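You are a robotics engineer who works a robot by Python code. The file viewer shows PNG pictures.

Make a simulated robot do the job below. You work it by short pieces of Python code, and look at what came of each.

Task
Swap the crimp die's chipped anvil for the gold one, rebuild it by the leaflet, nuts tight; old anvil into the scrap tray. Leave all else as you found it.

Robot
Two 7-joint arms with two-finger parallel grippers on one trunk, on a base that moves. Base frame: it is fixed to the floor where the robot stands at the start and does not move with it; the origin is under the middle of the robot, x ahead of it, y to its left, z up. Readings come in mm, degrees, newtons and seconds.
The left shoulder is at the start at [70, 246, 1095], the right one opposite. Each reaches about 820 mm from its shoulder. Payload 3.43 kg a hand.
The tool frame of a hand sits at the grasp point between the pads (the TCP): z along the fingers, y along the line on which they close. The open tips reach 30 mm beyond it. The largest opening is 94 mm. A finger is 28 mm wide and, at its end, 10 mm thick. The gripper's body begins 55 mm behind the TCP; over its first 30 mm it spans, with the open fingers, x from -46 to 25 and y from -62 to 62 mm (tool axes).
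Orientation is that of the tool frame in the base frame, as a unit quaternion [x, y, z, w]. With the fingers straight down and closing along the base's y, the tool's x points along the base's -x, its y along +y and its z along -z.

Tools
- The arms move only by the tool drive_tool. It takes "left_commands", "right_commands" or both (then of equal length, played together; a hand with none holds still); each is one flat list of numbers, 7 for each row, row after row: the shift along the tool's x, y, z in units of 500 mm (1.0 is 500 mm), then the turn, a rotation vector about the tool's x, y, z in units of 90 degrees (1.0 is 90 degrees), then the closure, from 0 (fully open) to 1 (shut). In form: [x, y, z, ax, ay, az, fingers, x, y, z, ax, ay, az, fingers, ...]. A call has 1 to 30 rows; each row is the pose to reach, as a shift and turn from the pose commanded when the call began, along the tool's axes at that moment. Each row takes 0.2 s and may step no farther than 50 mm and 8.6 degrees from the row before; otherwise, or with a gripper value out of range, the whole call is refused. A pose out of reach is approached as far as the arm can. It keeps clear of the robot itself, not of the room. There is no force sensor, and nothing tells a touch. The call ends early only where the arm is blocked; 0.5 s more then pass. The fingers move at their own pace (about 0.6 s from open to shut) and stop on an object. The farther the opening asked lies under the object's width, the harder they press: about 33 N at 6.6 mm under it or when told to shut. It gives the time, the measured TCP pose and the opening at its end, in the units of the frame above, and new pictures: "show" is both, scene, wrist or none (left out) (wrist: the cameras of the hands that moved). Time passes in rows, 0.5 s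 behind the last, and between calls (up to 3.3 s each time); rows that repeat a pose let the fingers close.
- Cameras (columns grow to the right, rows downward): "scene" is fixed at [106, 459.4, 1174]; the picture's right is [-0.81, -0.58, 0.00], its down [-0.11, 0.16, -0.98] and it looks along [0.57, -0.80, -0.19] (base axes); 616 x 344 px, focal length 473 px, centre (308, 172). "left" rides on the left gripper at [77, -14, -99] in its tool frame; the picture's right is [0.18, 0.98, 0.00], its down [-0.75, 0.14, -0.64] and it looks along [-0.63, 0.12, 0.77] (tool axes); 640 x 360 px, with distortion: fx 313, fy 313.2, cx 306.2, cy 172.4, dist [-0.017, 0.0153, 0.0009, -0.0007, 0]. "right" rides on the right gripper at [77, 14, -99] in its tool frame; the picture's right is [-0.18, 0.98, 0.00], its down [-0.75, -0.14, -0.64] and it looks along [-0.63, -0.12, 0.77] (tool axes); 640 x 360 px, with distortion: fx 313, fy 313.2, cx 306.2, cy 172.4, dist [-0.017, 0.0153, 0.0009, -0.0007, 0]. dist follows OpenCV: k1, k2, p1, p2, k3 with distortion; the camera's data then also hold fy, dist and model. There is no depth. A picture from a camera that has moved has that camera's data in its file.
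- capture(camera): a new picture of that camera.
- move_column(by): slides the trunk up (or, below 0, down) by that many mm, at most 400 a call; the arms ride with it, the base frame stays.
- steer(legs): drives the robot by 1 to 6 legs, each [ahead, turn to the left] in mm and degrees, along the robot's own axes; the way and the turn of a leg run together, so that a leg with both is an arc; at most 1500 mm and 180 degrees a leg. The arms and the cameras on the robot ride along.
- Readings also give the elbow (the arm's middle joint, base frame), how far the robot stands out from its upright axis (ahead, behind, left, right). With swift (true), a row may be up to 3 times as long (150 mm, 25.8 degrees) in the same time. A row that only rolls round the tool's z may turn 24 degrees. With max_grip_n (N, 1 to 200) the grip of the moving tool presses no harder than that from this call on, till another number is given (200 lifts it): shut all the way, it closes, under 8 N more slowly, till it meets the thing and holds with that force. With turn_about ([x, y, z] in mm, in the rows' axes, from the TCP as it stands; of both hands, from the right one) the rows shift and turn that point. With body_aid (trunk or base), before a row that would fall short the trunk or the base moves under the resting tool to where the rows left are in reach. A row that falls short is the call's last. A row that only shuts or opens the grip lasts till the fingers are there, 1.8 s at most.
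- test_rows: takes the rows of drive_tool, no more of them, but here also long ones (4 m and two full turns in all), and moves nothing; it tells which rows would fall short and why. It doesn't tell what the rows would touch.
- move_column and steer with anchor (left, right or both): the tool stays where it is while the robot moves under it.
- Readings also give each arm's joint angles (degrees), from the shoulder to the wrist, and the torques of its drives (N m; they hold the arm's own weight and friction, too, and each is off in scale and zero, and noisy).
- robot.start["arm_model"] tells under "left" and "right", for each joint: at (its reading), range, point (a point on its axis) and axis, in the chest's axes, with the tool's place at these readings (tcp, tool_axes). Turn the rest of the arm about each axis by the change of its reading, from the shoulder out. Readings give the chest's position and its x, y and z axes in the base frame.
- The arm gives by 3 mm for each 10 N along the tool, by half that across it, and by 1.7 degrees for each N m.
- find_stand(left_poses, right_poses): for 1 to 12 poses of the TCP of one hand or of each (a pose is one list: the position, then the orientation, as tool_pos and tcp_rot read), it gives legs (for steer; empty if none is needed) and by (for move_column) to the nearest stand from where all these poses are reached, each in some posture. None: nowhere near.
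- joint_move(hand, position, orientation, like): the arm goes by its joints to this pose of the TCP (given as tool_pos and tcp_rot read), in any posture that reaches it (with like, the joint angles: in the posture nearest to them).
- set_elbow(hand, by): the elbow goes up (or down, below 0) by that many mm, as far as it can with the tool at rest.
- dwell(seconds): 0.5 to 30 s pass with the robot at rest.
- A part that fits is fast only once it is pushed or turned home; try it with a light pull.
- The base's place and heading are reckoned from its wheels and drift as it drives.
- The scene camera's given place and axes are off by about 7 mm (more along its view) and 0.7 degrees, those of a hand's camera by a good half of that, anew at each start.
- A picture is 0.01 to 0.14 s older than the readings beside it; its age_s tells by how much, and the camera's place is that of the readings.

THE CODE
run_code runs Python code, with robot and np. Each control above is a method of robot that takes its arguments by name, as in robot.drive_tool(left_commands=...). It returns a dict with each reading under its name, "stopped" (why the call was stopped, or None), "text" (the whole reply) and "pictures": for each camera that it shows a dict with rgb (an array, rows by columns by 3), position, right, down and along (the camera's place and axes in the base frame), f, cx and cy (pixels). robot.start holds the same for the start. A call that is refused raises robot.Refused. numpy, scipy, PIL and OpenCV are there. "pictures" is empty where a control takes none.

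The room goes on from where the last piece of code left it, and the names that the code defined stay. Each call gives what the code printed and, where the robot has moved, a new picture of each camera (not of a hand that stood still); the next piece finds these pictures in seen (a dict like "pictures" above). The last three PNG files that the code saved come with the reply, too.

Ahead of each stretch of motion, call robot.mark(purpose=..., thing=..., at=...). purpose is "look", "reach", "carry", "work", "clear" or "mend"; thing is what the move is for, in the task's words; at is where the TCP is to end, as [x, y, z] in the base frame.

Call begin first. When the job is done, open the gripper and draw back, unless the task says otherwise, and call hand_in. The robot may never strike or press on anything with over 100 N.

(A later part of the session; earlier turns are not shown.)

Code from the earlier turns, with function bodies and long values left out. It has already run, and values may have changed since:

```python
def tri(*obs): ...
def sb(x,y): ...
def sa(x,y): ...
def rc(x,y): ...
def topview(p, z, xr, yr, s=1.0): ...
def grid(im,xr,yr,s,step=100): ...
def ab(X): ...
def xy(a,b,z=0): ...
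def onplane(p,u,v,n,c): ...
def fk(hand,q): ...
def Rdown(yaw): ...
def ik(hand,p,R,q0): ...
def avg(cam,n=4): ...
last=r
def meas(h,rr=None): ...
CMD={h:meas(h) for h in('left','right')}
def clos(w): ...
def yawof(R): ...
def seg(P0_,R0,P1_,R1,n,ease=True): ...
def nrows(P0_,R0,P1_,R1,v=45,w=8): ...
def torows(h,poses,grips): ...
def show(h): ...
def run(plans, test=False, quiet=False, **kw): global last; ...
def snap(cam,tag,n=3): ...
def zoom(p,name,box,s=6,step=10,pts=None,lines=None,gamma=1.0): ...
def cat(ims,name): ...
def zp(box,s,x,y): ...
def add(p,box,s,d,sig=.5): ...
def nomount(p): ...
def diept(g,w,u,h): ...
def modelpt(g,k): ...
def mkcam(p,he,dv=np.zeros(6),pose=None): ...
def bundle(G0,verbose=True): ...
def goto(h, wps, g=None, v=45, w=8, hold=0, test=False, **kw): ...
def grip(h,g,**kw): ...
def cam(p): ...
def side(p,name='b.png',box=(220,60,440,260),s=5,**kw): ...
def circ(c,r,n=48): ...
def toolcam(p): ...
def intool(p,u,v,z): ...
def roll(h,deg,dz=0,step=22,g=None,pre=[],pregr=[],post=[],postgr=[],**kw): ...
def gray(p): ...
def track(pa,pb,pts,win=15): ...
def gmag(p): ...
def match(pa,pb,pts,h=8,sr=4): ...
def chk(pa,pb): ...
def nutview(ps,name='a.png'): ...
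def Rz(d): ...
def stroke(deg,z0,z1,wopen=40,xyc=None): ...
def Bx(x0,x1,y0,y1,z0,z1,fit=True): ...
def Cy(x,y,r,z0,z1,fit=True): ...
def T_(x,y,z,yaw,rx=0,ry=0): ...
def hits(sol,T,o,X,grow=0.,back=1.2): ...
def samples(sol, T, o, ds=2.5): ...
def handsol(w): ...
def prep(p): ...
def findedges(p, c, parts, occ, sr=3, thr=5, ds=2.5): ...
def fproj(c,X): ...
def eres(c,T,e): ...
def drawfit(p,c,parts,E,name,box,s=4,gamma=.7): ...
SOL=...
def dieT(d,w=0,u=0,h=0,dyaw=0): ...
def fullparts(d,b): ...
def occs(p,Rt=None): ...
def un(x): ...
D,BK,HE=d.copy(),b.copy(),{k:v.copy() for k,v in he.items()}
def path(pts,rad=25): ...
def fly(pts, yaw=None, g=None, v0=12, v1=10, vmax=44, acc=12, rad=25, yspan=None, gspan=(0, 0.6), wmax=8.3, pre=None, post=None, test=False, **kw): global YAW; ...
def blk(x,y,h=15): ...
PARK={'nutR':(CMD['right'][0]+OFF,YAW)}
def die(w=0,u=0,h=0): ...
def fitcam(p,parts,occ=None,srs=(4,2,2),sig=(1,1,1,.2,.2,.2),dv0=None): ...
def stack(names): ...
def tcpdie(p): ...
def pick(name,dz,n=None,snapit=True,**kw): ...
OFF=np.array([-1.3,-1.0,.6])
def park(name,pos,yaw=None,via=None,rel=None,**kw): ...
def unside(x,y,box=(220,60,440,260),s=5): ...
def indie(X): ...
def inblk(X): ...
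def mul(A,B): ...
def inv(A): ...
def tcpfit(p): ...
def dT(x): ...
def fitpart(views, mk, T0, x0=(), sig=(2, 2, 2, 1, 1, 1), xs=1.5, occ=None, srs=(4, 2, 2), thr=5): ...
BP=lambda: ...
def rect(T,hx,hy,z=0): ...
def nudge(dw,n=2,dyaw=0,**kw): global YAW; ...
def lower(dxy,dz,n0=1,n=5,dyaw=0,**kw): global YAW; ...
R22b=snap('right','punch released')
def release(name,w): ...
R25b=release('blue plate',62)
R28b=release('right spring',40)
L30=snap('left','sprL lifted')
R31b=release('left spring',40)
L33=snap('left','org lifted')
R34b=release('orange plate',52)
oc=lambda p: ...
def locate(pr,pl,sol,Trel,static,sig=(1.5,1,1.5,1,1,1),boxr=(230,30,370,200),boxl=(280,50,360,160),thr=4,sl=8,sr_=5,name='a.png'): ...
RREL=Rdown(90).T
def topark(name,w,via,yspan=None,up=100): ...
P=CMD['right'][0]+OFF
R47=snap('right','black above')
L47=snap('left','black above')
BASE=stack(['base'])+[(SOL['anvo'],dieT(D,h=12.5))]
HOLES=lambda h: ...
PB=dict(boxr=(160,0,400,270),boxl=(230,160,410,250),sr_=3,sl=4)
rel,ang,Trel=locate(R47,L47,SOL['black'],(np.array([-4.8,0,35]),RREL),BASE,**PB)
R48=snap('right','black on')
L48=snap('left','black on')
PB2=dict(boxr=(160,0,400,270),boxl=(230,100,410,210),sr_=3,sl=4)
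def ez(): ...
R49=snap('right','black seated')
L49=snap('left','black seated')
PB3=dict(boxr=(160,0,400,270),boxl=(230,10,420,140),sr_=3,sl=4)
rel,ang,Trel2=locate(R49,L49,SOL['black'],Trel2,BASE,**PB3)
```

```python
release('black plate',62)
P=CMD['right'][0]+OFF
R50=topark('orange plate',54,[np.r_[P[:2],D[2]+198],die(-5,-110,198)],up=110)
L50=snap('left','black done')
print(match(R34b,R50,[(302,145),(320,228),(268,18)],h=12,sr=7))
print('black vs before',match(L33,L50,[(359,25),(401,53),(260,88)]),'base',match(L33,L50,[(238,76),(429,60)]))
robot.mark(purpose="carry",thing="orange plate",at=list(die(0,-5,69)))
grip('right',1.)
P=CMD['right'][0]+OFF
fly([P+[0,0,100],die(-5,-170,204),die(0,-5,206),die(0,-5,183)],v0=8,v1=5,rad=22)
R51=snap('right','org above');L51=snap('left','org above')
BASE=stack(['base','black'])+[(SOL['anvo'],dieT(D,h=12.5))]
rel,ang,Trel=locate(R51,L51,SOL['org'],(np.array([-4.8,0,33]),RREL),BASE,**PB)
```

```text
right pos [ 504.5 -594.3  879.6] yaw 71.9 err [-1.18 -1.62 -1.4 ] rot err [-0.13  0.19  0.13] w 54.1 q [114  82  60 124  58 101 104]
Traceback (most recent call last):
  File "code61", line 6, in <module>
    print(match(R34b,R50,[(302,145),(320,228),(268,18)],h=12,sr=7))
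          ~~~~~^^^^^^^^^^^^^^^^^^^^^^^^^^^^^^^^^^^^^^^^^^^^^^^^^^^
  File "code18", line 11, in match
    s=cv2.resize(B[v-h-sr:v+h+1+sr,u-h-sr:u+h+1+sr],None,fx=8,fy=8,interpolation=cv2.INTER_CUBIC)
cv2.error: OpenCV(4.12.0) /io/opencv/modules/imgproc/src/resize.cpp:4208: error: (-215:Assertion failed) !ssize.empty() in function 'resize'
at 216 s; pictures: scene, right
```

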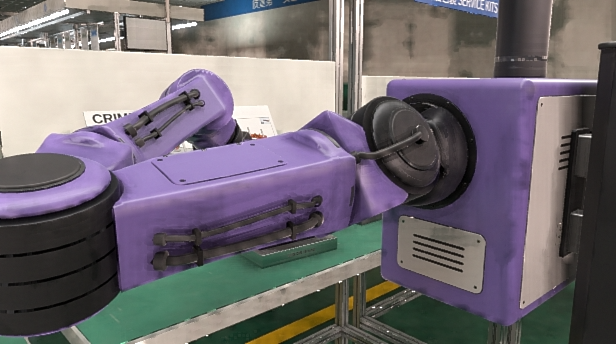

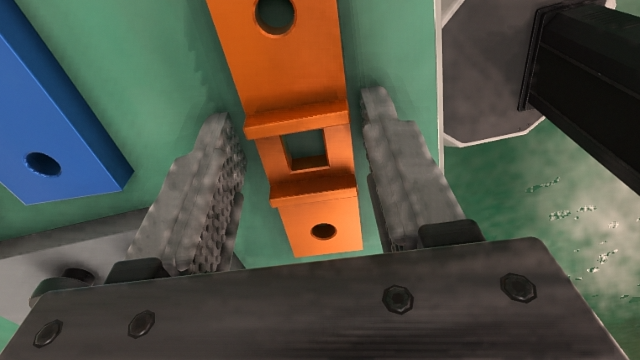

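```python
print(match(R34b,R50,[(302,145),(320,228)],h=12,sr=7))
print('black vs before',match(L33,L50,[(359,25),(401,53),(260,88)]),'base',match(L33,L50,[(238,76),(429,60)]))
robot.mark(purpose="carry",thing="orange plate",at=list(die(0,-5,69)))
P,R=CMD['right'];run({'right':([(P+[-.6,0,1.8],R)]*2,[clos(50),1.])})
P=CMD['right'][0]+OFF
fly([P+[0,0,100],die(-5,-170,204),die(0,-5,206),die(0,-5,183)],v0=8,v1=5,rad=22)
R51=snap('right','org above');L51=snap('left','org above')
BASE=stack(['base','black'])+[(SOL['anvo'],dieT(D,h=12.5))]
rel,ang,Trel=locate(R51,L51,SOL['org'],(np.array([-4.8,0,32.5]),RREL),BASE,**PB)
```

```text
[(np.float64(3.625), np.float64(3.875), 0.96), (np.float64(3.25), np.float64(3.625), 0.97)]
black vs before [(np.float64(-0.125), np.float64(0.25), 0.98), (np.float64(-0.125), np.float64(0.125), 0.99), (np.float64(0.25), np.float64(0.25), 0.99)] base [(np.float64(0.125), np.float64(-0.125), 0.94), (np.float64(0.25), np.float64(-0.125), 0.99)]
right pos [ 503.2 -594.4  881.2] yaw 72.0 err [-1.88 -1.72 -1.6 ] rot err [-0.04  0.25  0.22] w 39.9 q [115  82  60 124  58 101 104]
right pos [ 636.2 -231.4 1032.5] yaw 72.0 err [-1.91 -0.72  0.7 ] rot err [0.03 0.16 0.22] w 39.9 q [113  10  85  86  77 111 134]
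R [-0.21  0.07  0.03  0.01  0.02 -0.01] L [ 0.5   0.37 -0.26 -0.2   0.03 -0.17]
tcp in die [ -0.89  -4.93 183.13  90.21]
fit [ 0.45  0.91  0.79 -0.15  0.14 -0.16] sd [0.08 0.36 0.11 0.09 0.28 0.1 ]
part in die [ -0.56   0.77 151.41] angles [-0.18  0.32  0.05]
at 220 s; pictures: scene, right, a.png
```

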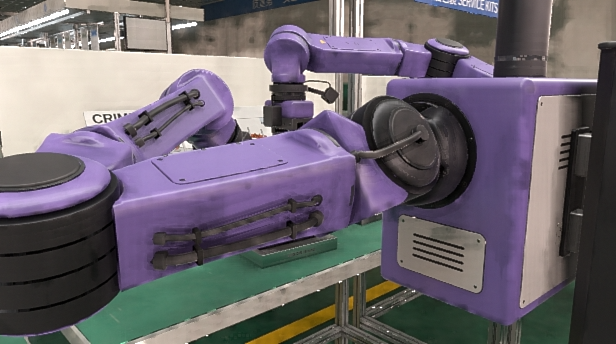

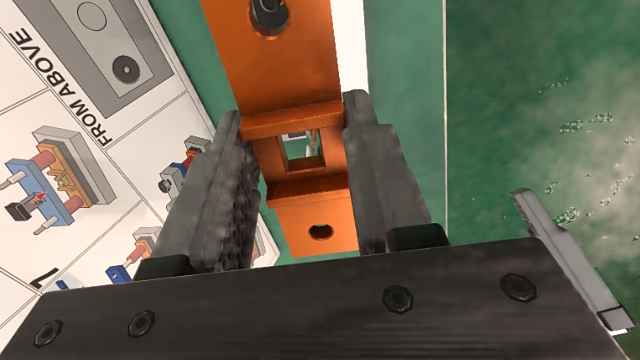

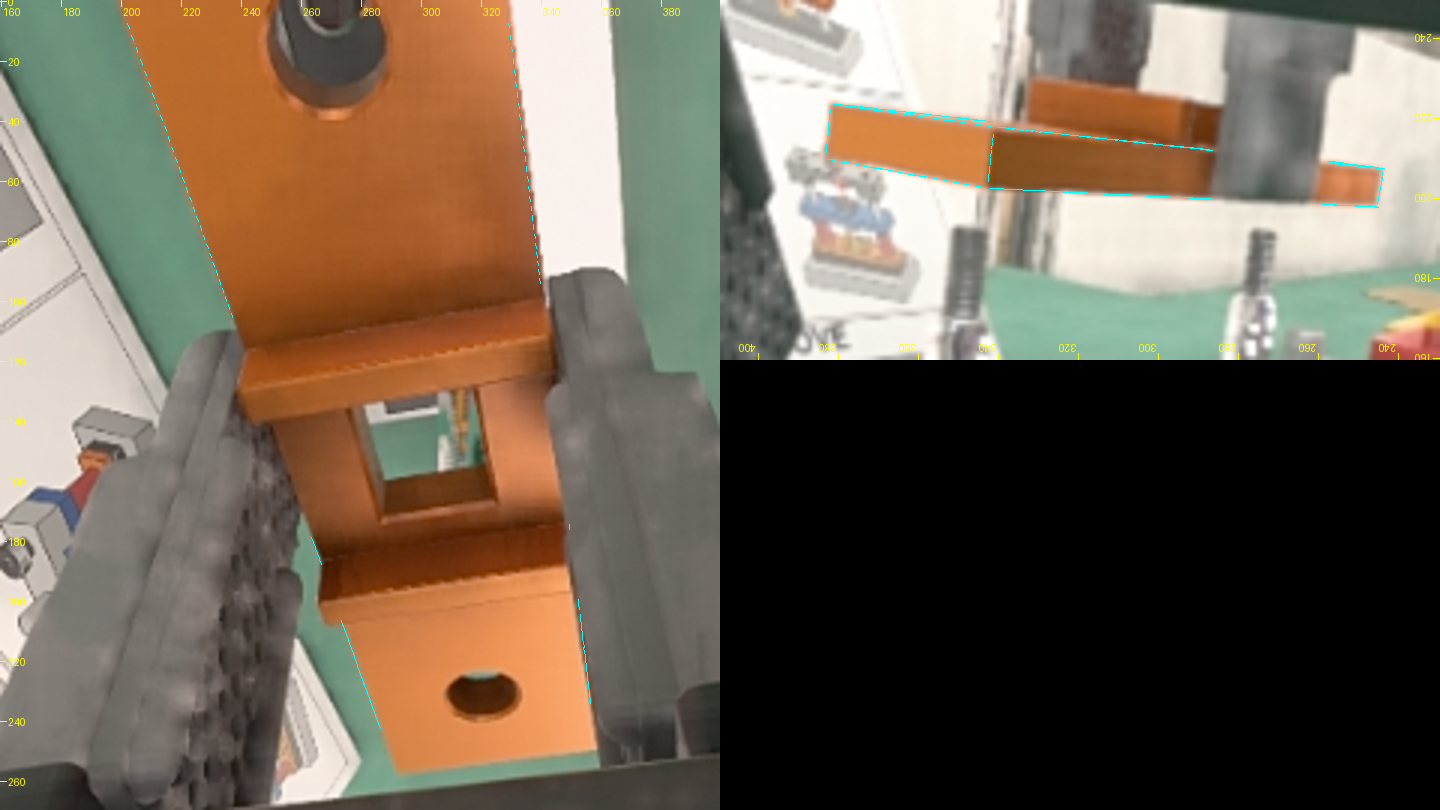

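```python
lower(Rz(D[3])@[0.3,-.7,0],37,n=7)
assert ez()<3,'jam'
lower(np.zeros(2),66,n=6)
assert ez()<3,'jam'
robot.mark(purpose="work",thing="orange plate",at=list(die(0,-5,68)))
lower(np.zeros(2),14.2,n=3)
R52=snap('right','org seated');L52=snap('left','org seated')
rel,ang,Trel2=locate(R52,L52,SOL['org'],Trel,BASE,**PB3)
```

```text
right pos [ 637.2 -233.   995.2] yaw 71.8 err [-0.98 -1.57  0.4 ] rot err [-0.07  0.09 -0.03] w 39.9 q [109  10  84  88  75 107 137]
[11.29, 3.04, 12.59, -3.34, -0.13, -0.09, 0.04]
right pos [ 635.6 -232.5  930.5] yaw 71.7 err [-2.58 -1.07  1.7 ] rot err [-0.19 -0.13 -0.1 ] w 39.9 q [103  11  81  91  72 100 142]
[10.5, 0.21, 12.81, -1.78, 0.33, -0.23, 0.01]
right pos [ 636.4 -233.2  915.9] yaw 71.9 err [-1.78 -1.77  1.3 ] rot err [0.09 0.07 0.13] w 39.9 q [101  11  80  91  71  99 143]
[11.31, 0.27, 10.76, -2.26, 0.13, 0.09, 0.01]
R [-0.32 -0.02  0.6  -0.01  0.03  0.01] L [ 0.75 -0.41  0.23  0.01  0.   -0.04]
tcp in die [-0.22 -6.69 67.09 90.14]
fit [ 0.1   0.53  0.64 -0.43 -0.92 -0.43] sd [0.12 0.34 0.19 0.19 0.37 0.12]
part in die [ 0.26 -0.42 36.01] angles [-0.53 -0.66 -0.45]
at 226 s; pictures: scene, right, a.png
```

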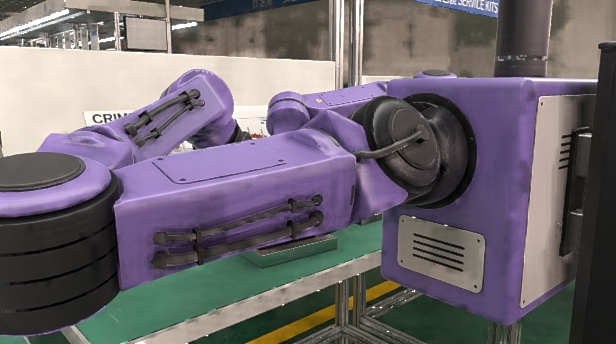

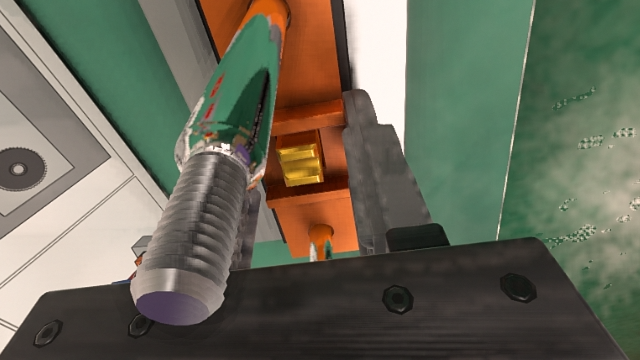

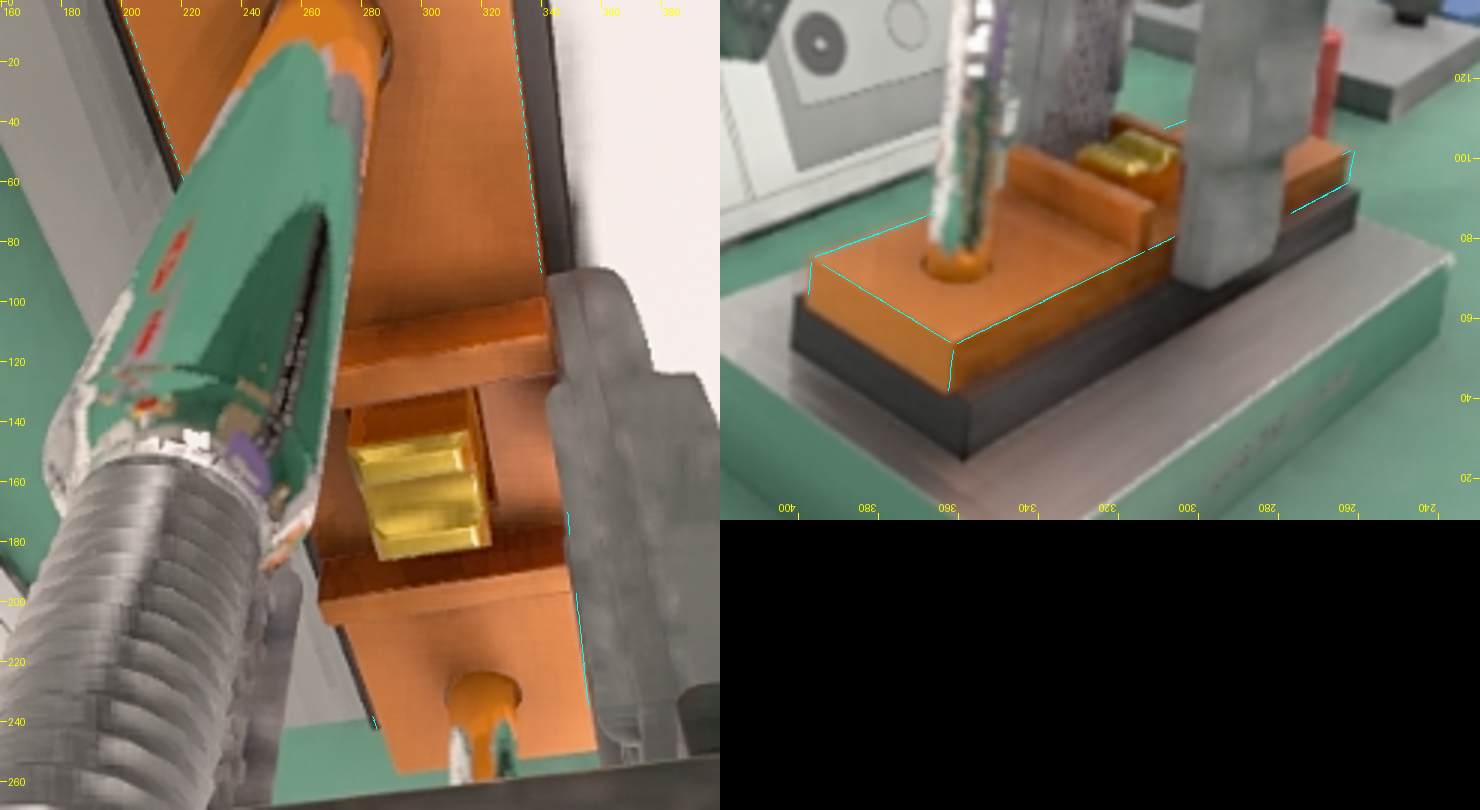

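```python
release('orange plate',54)
P=CMD['right'][0]+OFF
Pp=PARK['left spring'][0]+OFF
R53=topark('left spring',42,[np.r_[P[:2],D[2]+200],die(8,-100,200)],up=120)
L53=snap('left','org done')
print('org vs before',match(L30,L53,[(362,44),(397,66),(263,96)]),'base',match(L30,L53,[(238,76),(429,60)]))
print(match(R31b,R53,[(299,153)],h=20,sr=8))
cat([zoom(R31b,None,(220,40,380,220),4,0),zoom(R53,None,(220,40,380,220),4,0)],'a.png')
```

```text
right pos [ 646.4 -377.7  899.5] yaw 72.0 err [-1.64 -1.55 -0.5 ] rot err [-0.12 -0.23  0.22] w 41.9 q [102  32  76  99  69  97 130]
org vs before [(np.float64(0.25), np.float64(-0.375), 0.98), (np.float64(0.0), np.float64(-0.375), 0.97), (np.float64(0.125), np.float64(0.0), 0.98)] base [(np.float64(-0.125), np.float64(0.0), 0.97), (np.float64(0.125), np.float64(-0.125), 1.0)]
[(np.float64(0.375), np.float64(6.0), 0.97)]
at 229 s; pictures: scene, right, a.png
```

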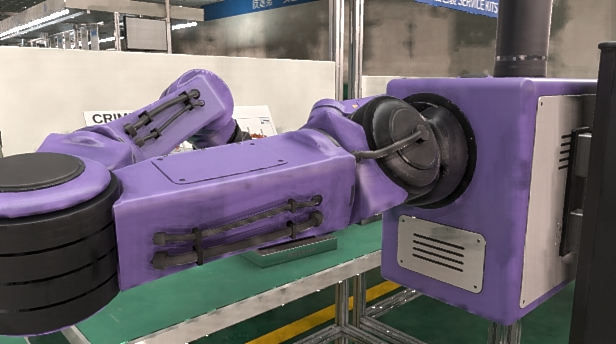

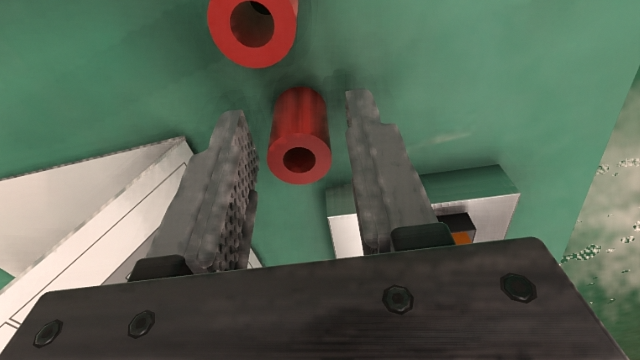

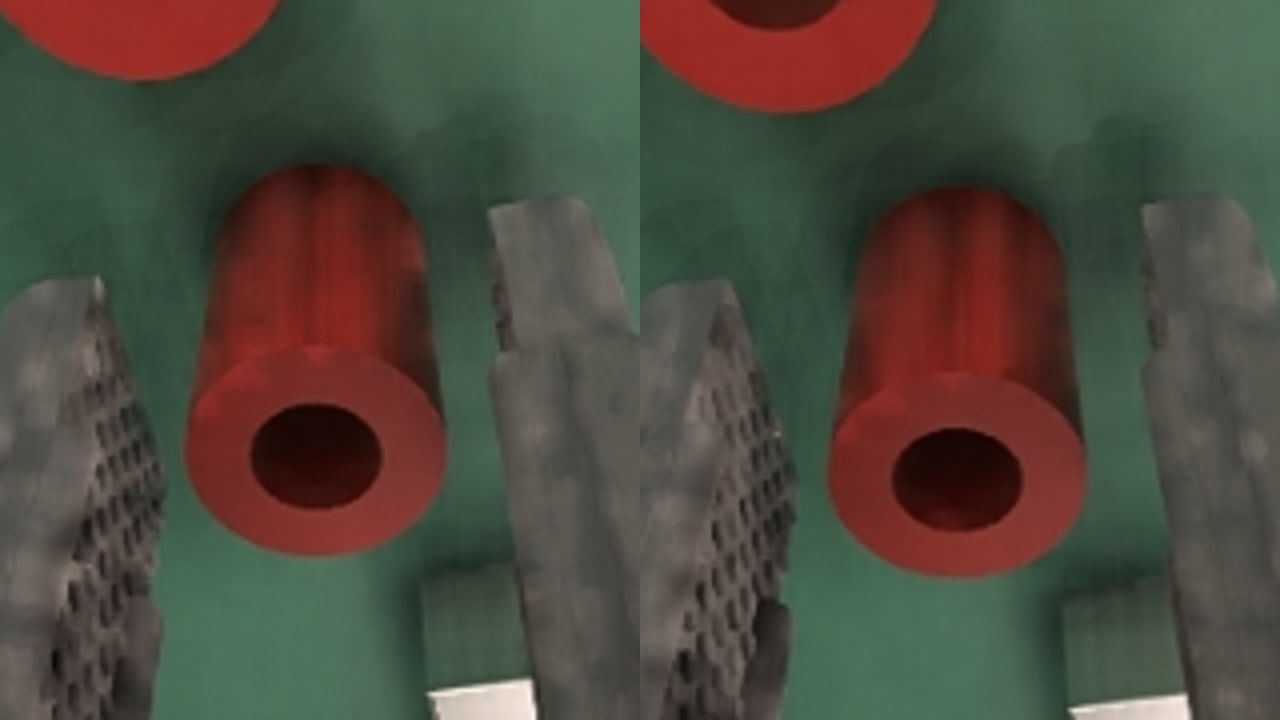

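```python
robot.mark(purpose="carry",thing="left spring",at=list(die(0,53,97)))
grip('right',1.)
P=CMD['right'][0]+OFF
fly([np.r_[P[:2],D[2]+222],die(0,53,222),die(0,53,201)],v0=8,v1=5,rad=20)
R54=snap('right','sprL above');L54=snap('left','sprL above')
BASE=stack(['base','black','org'])
SOL['sprh']=[Cy(0,0,13,0,40),dict(Cy(0,0,6.5,40.0,40.01),hole=True)]
rel,ang,Trel=locate(R54,L54,SOL['sprh'],(np.array([-2.2,0,50.3]),RREL),BASE,boxr=(230,40,370,200),boxl=(310,160,380,250),sr_=5,sl=8)
```

```text
right pos [ 646.4 -377.6  899.3] yaw 72.0 err [-1.64 -1.45 -0.7 ] rot err [-0.12 -0.23  0.22] w 25.0 q [102  32  76  99  69  97 130]
right pos [ 653.6 -175.2 1051.4] yaw 72.0 err [-2.63  0.38  1.6 ] rot err [-0.12 -0.23  0.22] w 25.0 q [114  -2  86  72  76 114 131]
R [-0.08 -0.62 -0.07 -0.08  0.01 -0.02] L [ 0.31 -0.86  0.59  0.08  0.06  0.08]
tcp in die [ -1.57  53.28 201.93  90.2 ]
fit [-0.1   0.97 -0.19 -0.16  0.33 -0.  ] sd [0.14 0.16 0.13 0.22 0.22 1.  ]
part in die [ -1.45  56.35 151.43] angles [-0.28  0.07  0.2 ]
at 233 s; pictures: scene, right, a.png
```

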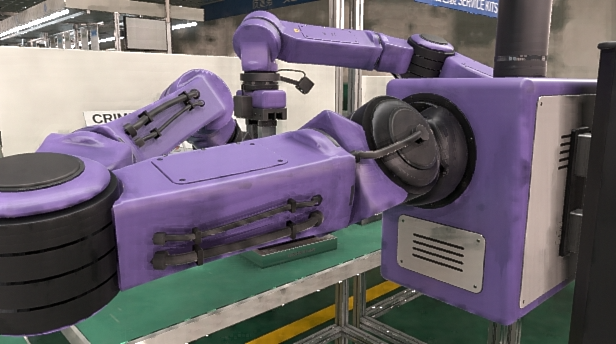

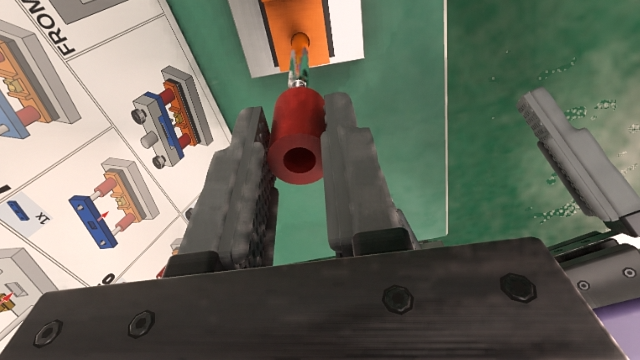

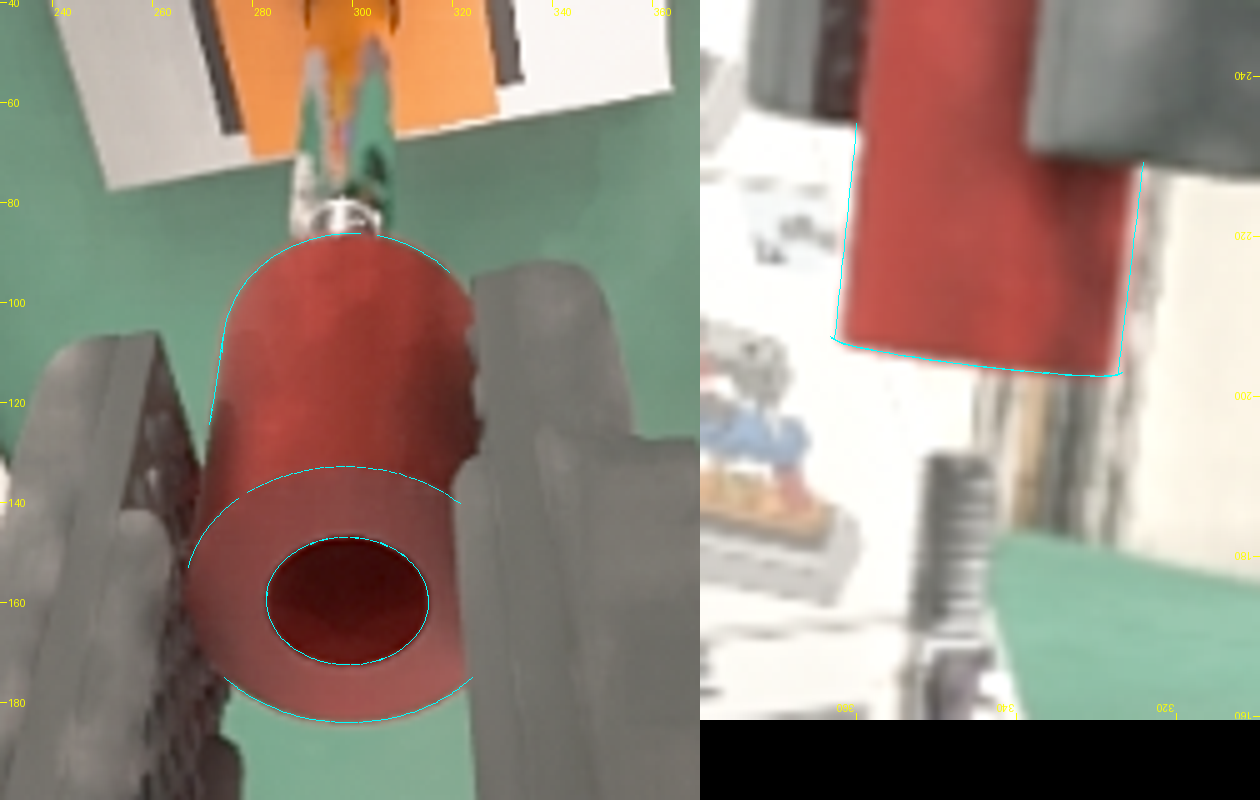

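```python
lower(Rz(D[3])@[1.3,-1.1,0],38,n=7)
assert ez()<3,'jam'
robot.mark(purpose="work",thing="left spring",at=list(die(0,52,96.5)))
lower(np.zeros(2),68,n=6)
R55=snap('right','sprL seated');L55=snap('left','sprL seated')
rel,ang,Trel2=locate(R55,L55,SOL['sprh'],Trel,BASE,boxr=(230,40,370,200),boxl=(320,50,400,150),sr_=5,sl=8)
```

```text
right pos [ 656.2 -178.4 1013.6] yaw 72.0 err [-0.92 -1.37  1.8 ] rot err [-0.12 -0.23  0.22] w 25.0 q [110  -1  85  75  75 110 134]
[11.12, 4.65, 10.48, -3.11, -0.12, -0.06, 0.09]
right pos [ 655.3 -177.4  945.8] yaw 72.0 err [-1.82 -0.37  2.  ] rot err [-0.12 -0.23  0.22] w 25.0 q [103  -1  82  78  72 103 140]
[10.44, 2.0, 10.41, -2.62, -0.05, -0.16, 0.03]
R [-0.43  0.14 -0.05  0.03  0.04 -0.01] L [-0.04 -0.64  0.67  0.07  0.08 -0.04]
tcp in die [ 0.15 52.33 96.35 90.21]
fit [-0.09 -0.48  0.56 -0.01 -0.18  0.  ] sd [0.16 0.15 0.11 0.22 0.27 1.  ]
part in die [ 0.13 55.01 46.42] angles [-0.19 -0.05  0.21]
at 236 s; pictures: scene, right, a.png
```

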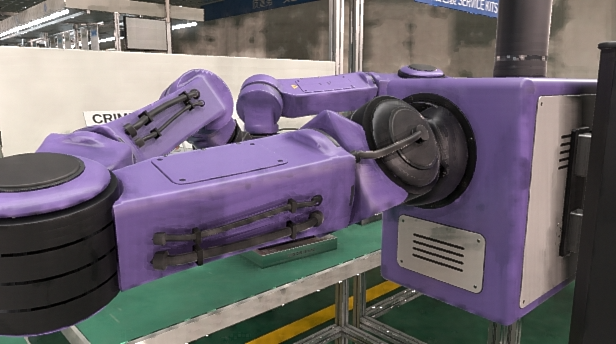

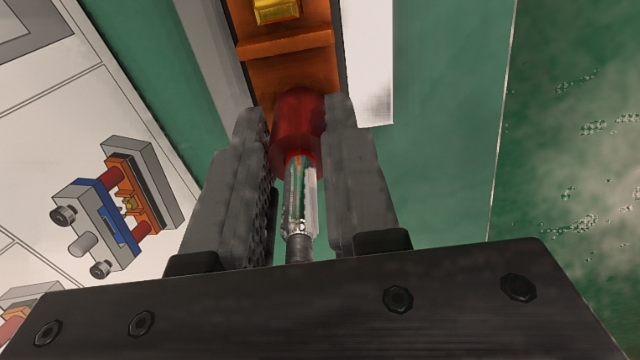

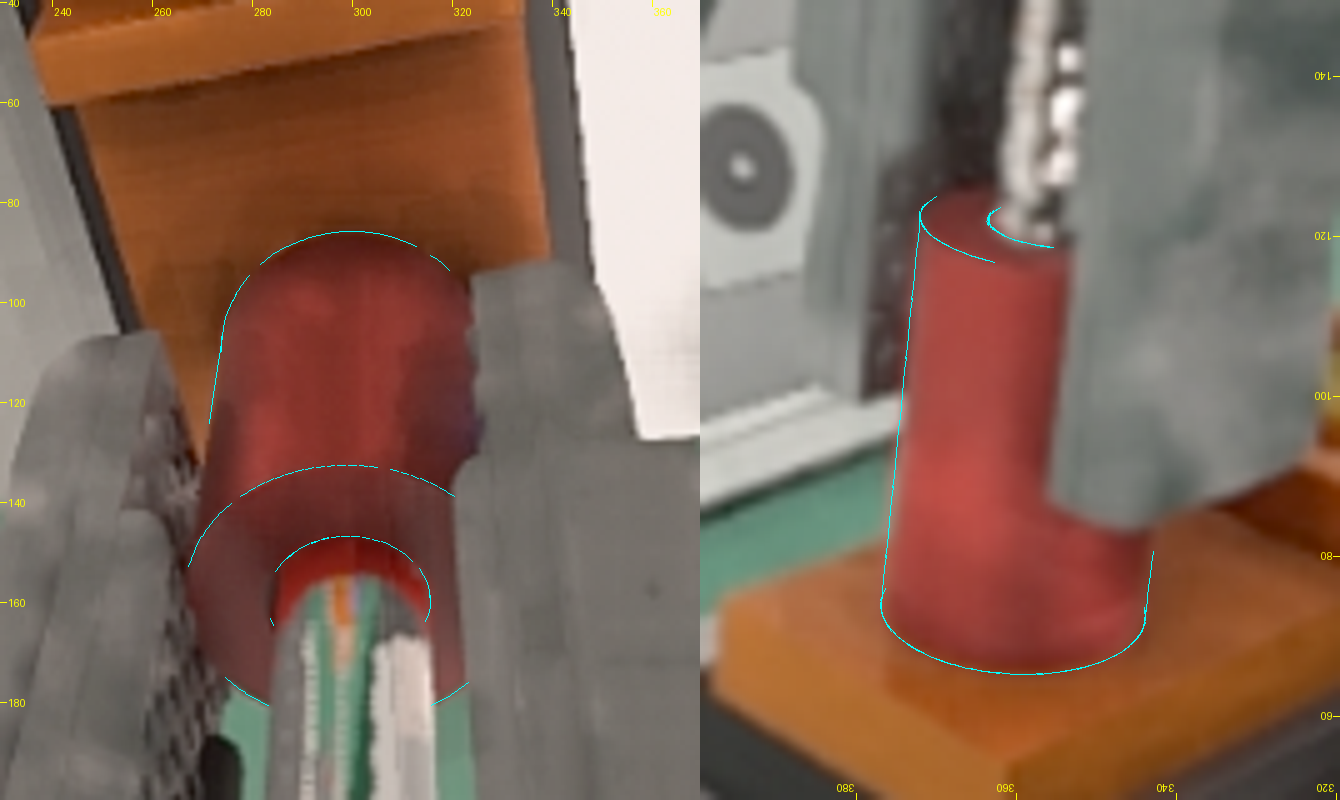

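```python
release('left spring',42)
P=CMD['right'][0]+OFF
R56=topark('right spring',42,[np.r_[P[:2],D[2]+200],die(8,-115,200)],up=110)
m=match(R28b,R56,[(299,155)],h=20,sr=9);print(m)
assert abs(m[0][0])<7 and abs(m[0][1])<8.5
robot.mark(purpose="carry",thing="right spring",at=list(die(0,-55,97)))
grip('right',1.)
xo=-1.0-m[0][1]*.42
P=CMD['right'][0]+OFF
fly([np.r_[P[:2],D[2]+222],die(0,-55+xo,222),die(0,-55+xo,201)],v0=8,v1=5,rad=20)
R57=snap('right','sprR above');L57=snap('left','sprR above')
BASE=stack(['base','black','org','sprL'])
rel,ang,Trel=locate(R57,L57,SOL['sprh'],(np.array([xo,0,50.3]),RREL),BASE,boxr=(230,40,370,200),boxl=(235,160,305,250),sr_=5,sl=8)
```

```text
right pos [ 634.4 -427.6  899.2] yaw 71.9 err [-2.39 -2.73  0.8 ] rot err [0.   0.   0.06] w 41.7 q [102  41  75 103  68  98 125]
[(np.float64(2.5), np.float64(1.75), 0.94)]
right pos [ 634.6 -427.4  899.1] yaw 71.9 err [-2.19 -2.53  0.7 ] rot err [0.   0.   0.06] w 24.8 q [102  41  75 103  68  98 125]
right pos [ 618.9 -281.5 1049.5] yaw 71.9 err [-3.05 -1.68 -0.3 ] rot err [0.   0.   0.06] w 24.8 q [115  20  85  94  77 113 132]
R [-0.   -0.15  0.3  -0.04 -0.05  0.07] L [-0.   -0.43  0.67  0.05  0.02  0.12]
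tcp in die [ -1.41 -58.07 200.4   90.13]
fit [-0.07 -0.04  0.04 -0.13  0.25  0.  ] sd [0.14 0.17 0.17 0.22 0.22 1.  ]
part in die [ -1.43 -56.39 150.14] angles [-0.15  0.19  0.13]
at 243 s; pictures: scene, right, a.png
```

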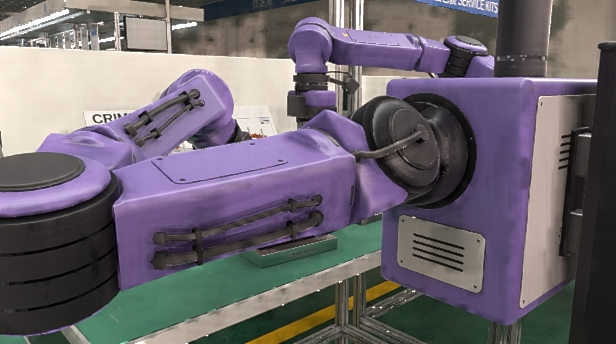

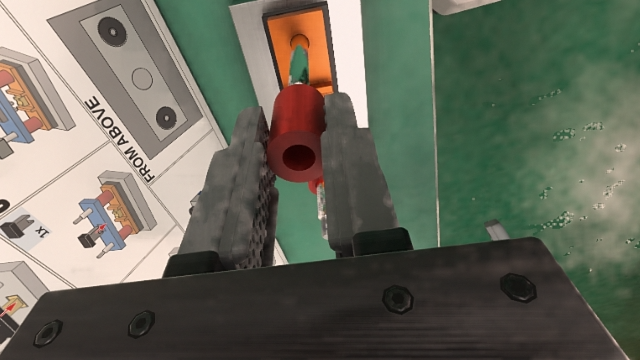

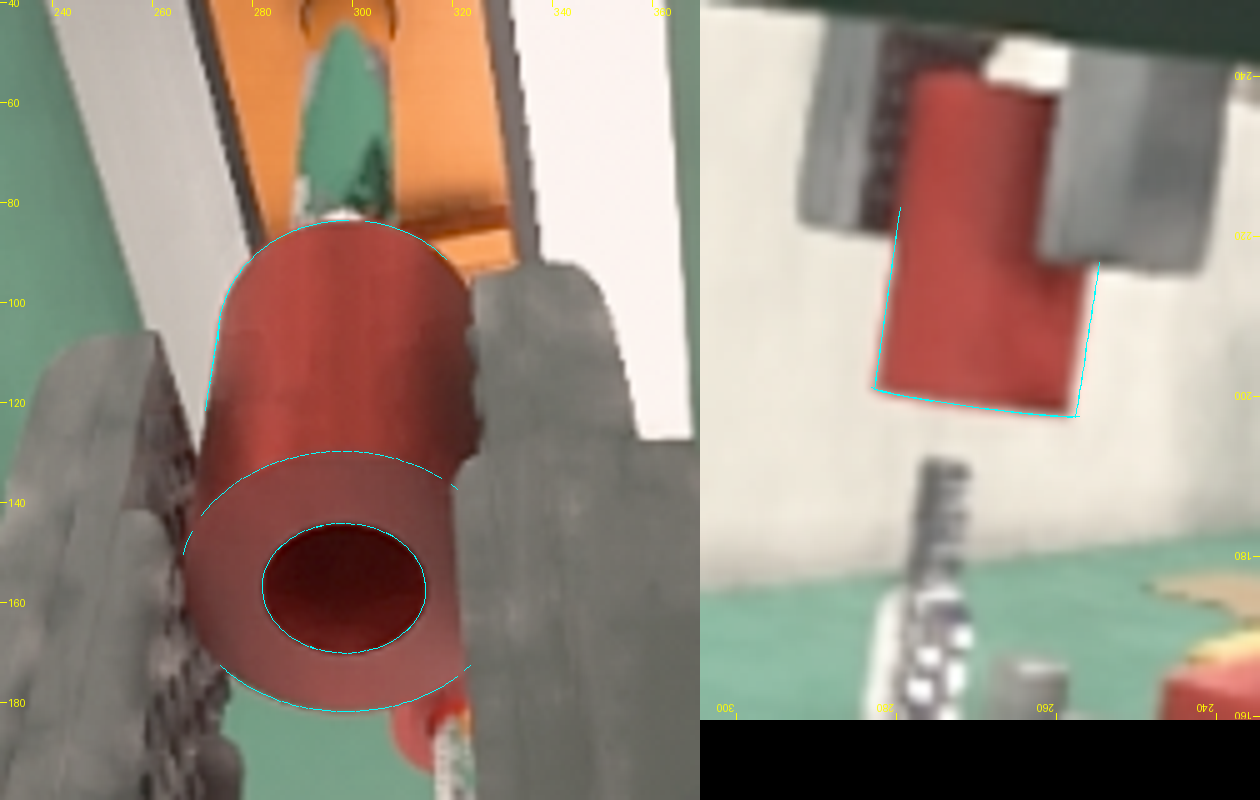

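```python
lower(Rz(D[3])@[.9,.9,0],37,n=7)
assert ez()<3,'jam'
robot.mark(purpose="work",thing="right spring",at=list(die(0,-56.5,96.5)))
lower(np.zeros(2),68.3,n=6)
R58=snap('right','sprR seated');L58=snap('left','sprR seated')
rel,ang,Trel2=locate(R58,L58,SOL['sprh'],Trel,BASE,boxr=(230,40,370,200),boxl=(245,80,325,170),sr_=5,sl=8)
```

```text
right pos [ 622.  -280.3 1013.4] yaw 71.9 err [-1.09 -1.05  0.6 ] rot err [0.03 0.16 0.13] w 24.8 q [112  20  84  96  75 109 135]
[10.69, 2.23, 11.8, -3.19, -0.1, -0.03, 0.04]
right pos [ 620.8 -281.   945.5] yaw 71.9 err [-2.29 -1.75  1.  ] rot err [ 0.07 -0.09  0.13] w 24.8 q [105  21  81 100  71 102 140]
[10.02, 0.05, 10.03, -2.03, 0.01, 0.09, 0.04]
R [ 0.16  0.28  0.03  0.1  -0.07  0.03] L [ 0.   -0.27  0.63  0.   -0.02  0.14]
tcp in die [  0.25 -56.54  96.12  90.16]
fit [ 0.1  -0.06  0.36  0.22 -0.35 -0.  ] sd [0.16 0.18 0.15 0.24 0.26 1.  ]
part in die [  0.37 -54.71  46.23] angles [ 0.3  -0.2   0.16]
at 247 s; pictures: scene, right, a.png
```

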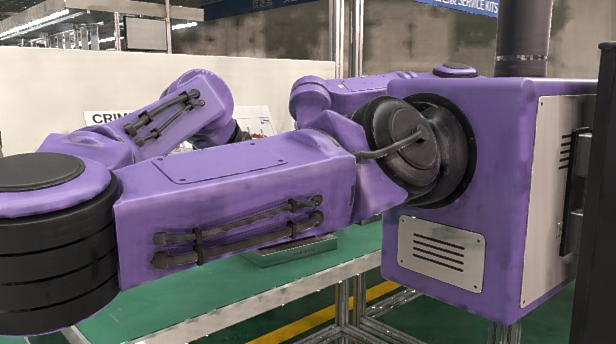

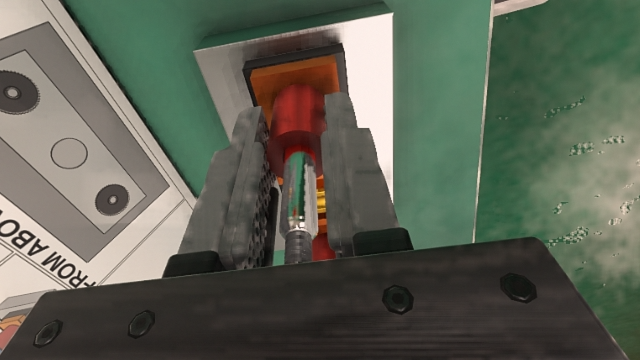

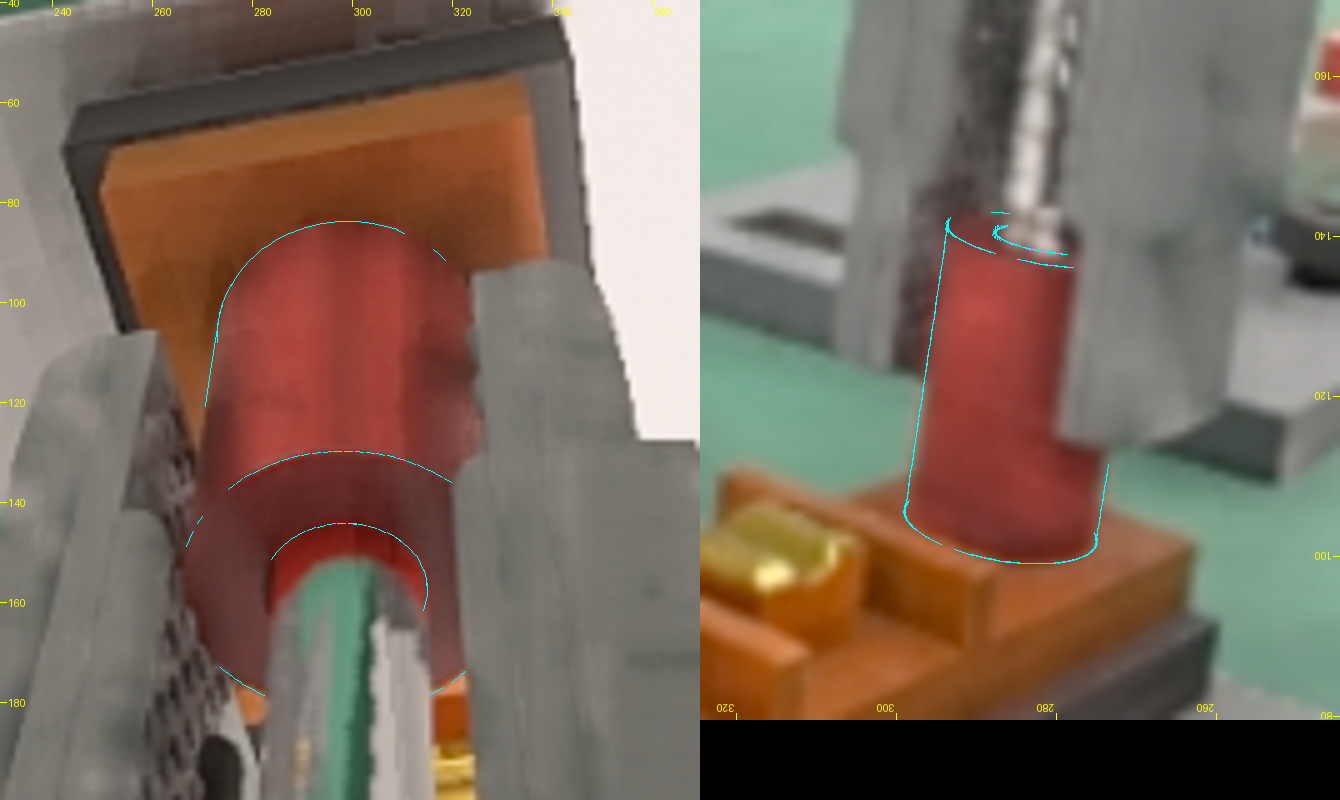

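```python
release('right spring',42)
P=CMD['right'][0]+OFF
PARK['blue plate']=(PARK['blue plate'][0]+[0,0,1.8],PARK['blue plate'][1])
R59=topark('blue plate',63,[np.r_[P[:2],D[2]+200],die(0,-160,195)],up=100)
m=match(R25b,R59,[(297,142),(319,228)],h=14,sr=9);print(m)
assert abs(m[0][0])<7 and abs(m[0][1])<8.5
robot.mark(purpose="carry",thing="blue plate",at=list(die(0,0,118)))
grip('right',1.)
P=CMD['right'][0]+OFF
fly([P+[0,0,100],die(0,-180,204),die(0,0,206),die(0,0,183)],v0=8,v1=5,rad=22)
R60=snap('right','blue above');L60=snap('left','blue above')
BASE=stack(['base','black','org','sprL','sprR'])
rel,ang,Trel=locate(R60,L60,SOL['blue'],(np.array([0,0,32.5]),RREL),BASE,**PB)
```

```text
right pos [ 586.7 -690.   881.5] yaw 71.9 err [-2.47 -1.08  0.1 ] rot err [-0.16  0.03  0.13] w 62.8 q [111  70  61  95  67  96  88]
[(np.float64(-1.0), np.float64(-0.75), 0.97), (np.float64(-1.25), np.float64(-1.0), 0.98)]
right pos [ 586.6 -690.   881.4] yaw 71.9 err [-2.57 -1.08  0.  ] rot err [-0.16  0.03  0.13] w 49.5 q [111  70  61  95  67  96  88]
right pos [ 638.8 -226.9 1033.3] yaw 71.9 err [-0.88 -0.97  1.5 ] rot err [ 0.07 -0.09  0.13] w 49.5 q [112   9  86  85  76 111 134]
R [-0.23  0.08  0.03  0.01  0.03  0.  ] L [-0.27 -0.27  0.64  0.04  0.06 -0.03]
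tcp in die [  0.15   0.16 183.93  90.13]
fit [ 0.16 -0.97  0.6   0.14  0.27 -0.39] sd [0.07 0.3  0.1  0.09 0.23 0.09]
part in die [  0.33  -0.76 152.03] angles [ 0.24  0.23 -0.25]
at 257 s; pictures: scene, right, a.png
```

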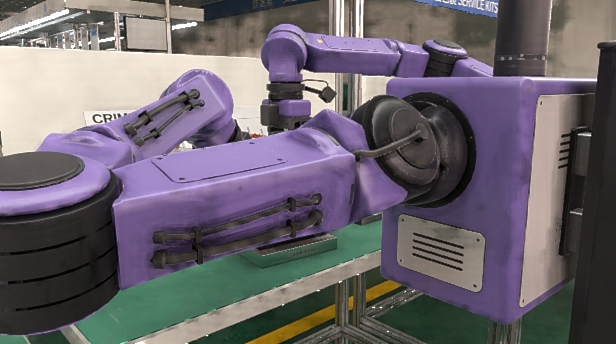

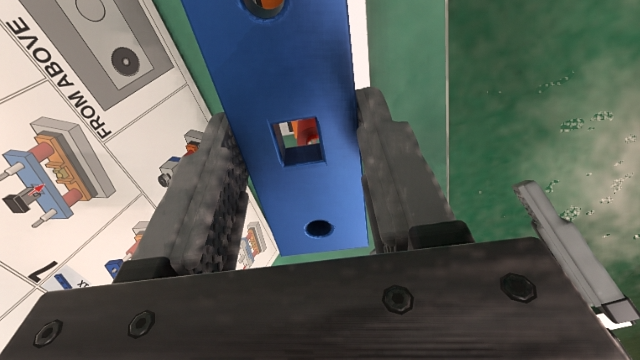

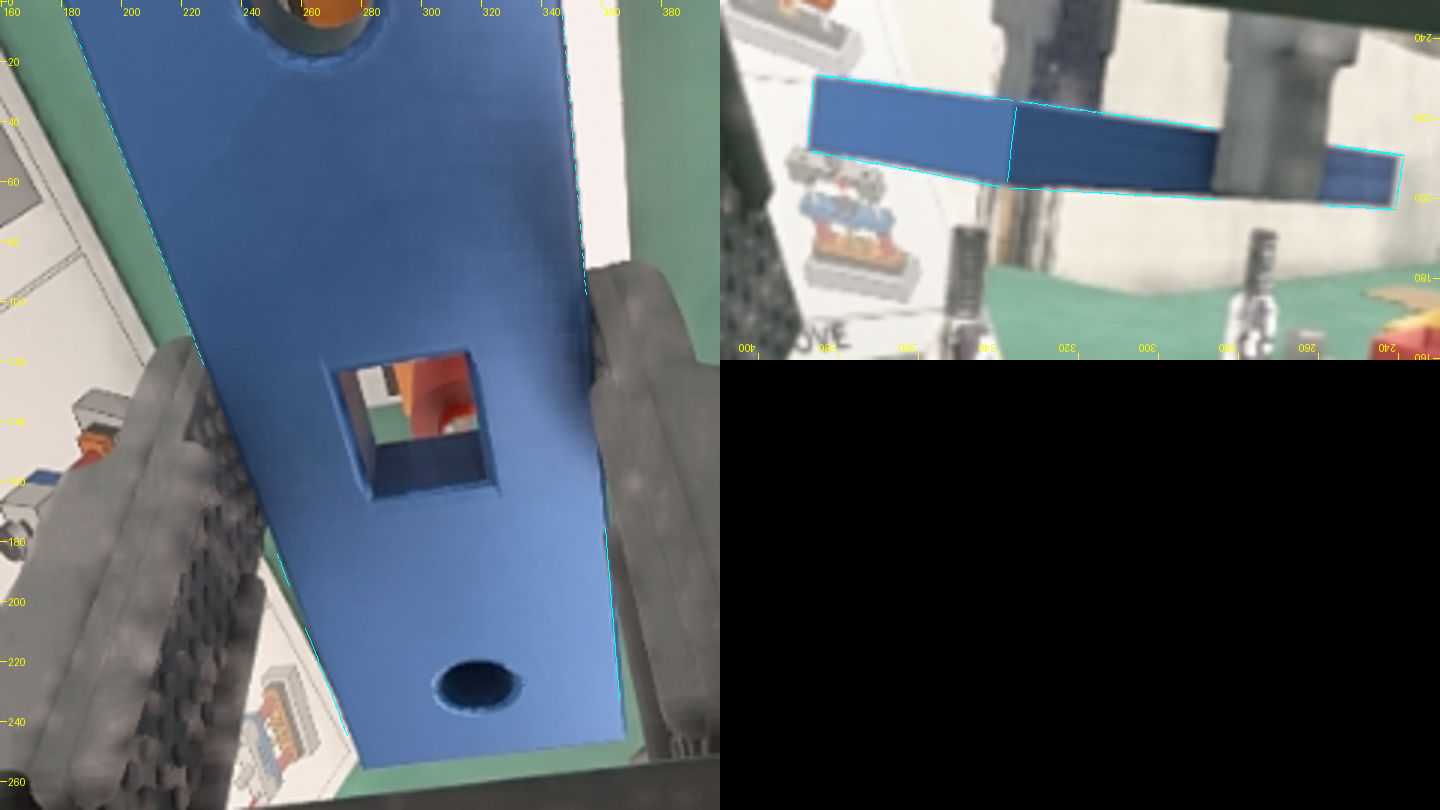

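```python
lower(Rz(D[3])@[-.1,.7,0],38,n=7)
assert ez()<3,'jam'
robot.mark(purpose="work",thing="blue plate",at=list(die(0,0,118)))
lower(np.zeros(2),29,n=4)
R61=snap('right','blue seated');L61=snap('left','blue seated')
rel,ang,Trel2=locate(R61,L61,SOL['blue'],Trel,BASE,**dict(PB2,boxl=(230,80,410,210)))
```

```text
right pos [ 638.8 -227.2  994.3] yaw 71.9 err [-1.   -1.97  0.5 ] rot err [ 0.07 -0.09  0.13] w 49.5 q [108  10  84  88  74 107 137]
[11.43, 3.93, 12.98, -2.8, -0.06, -0.07, 0.01]
right pos [ 638.9 -226.4  967.5] yaw 71.9 err [-0.9  -1.17  2.7 ] rot err [-0.03 -0.16  0.13] w 49.5 q [106  10  83  89  72 104 139]
[10.35, 1.48, 10.57, -2.1, 0.13, 0.1, 0.0]
R [-0.8   0.26  0.16  0.02  0.06 -0.  ] L [ 0.2  -0.36  0.38  0.01  0.06  0.04]
tcp in die [ -0.51   0.66 118.25  90.13]
fit [ 0.09  0.22 -0.4  -0.47 -0.47  0.02] sd [0.07 0.3  0.11 0.12 0.23 0.08]
part in die [-0.21 -0.08 85.95] angles [-0.31 -0.3  -0.23]
at 260 s; pictures: scene, right, a.png
```

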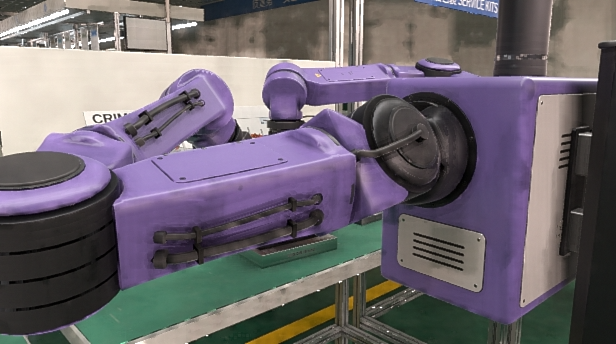

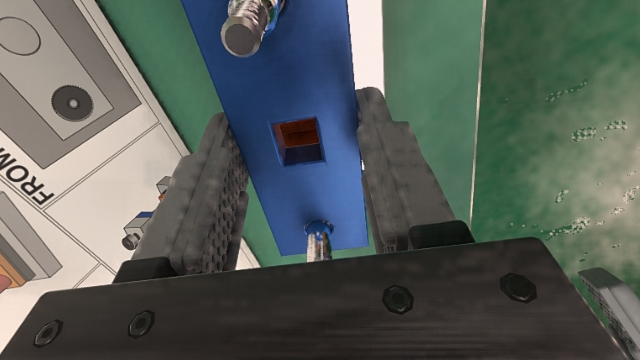

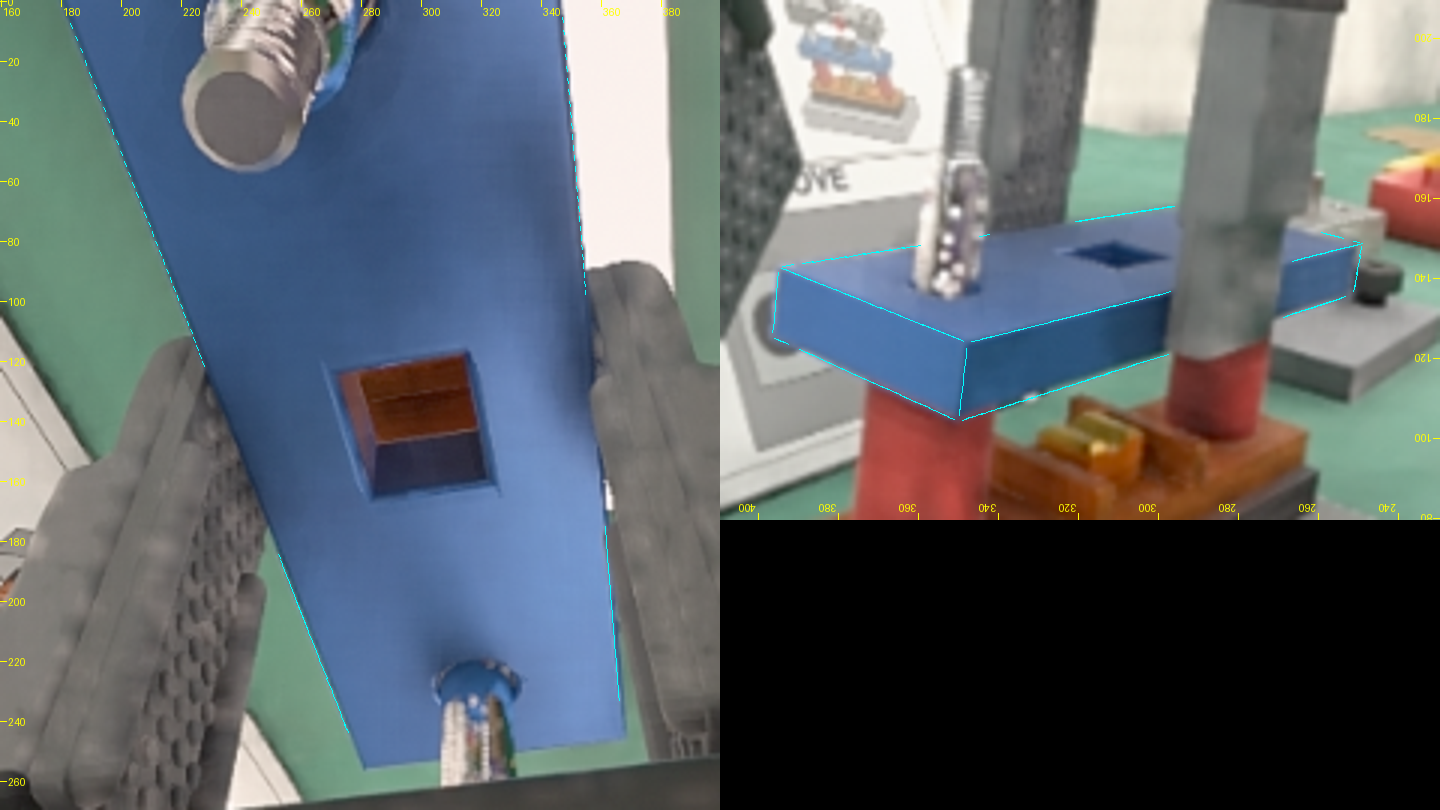

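```python
release('blue plate',62)
P=CMD['right'][0]+OFF
PARK['punch']=(PARK['punch'][0]+[0.5,0,0.8],PARK['punch'][1])
R62=topark('punch',42,[np.r_[P[:2],D[2]+200],die(0,-130,200)],yspan=(60,45),up=100)
m=match(R22b,R62,[(265,100),(320,92),(283,172),(332,165)],h=7,sr=9);print(m)
cat([zoom(R22b,None,(220,40,380,220),4,0),zoom(R62,None,(220,40,380,220),4,0)],'a.png')
```

```text
right pos [ 658.3 -503.4  917.2] yaw 167.8 err [-1.1  -0.92  0.8 ] rot err [-0.09  0.24  0.04] w 42.3 q [109  45  67  95  74  96  16]
[(np.float64(1.25), np.float64(-2.5), 0.9), (np.float64(0.875), np.float64(-2.5), 0.95), (np.float64(1.125), np.float64(-3.125), 0.99), (np.float64(1.0), np.float64(-3.0), 0.97)]
at 265 s; pictures: scene, right, a.png
```

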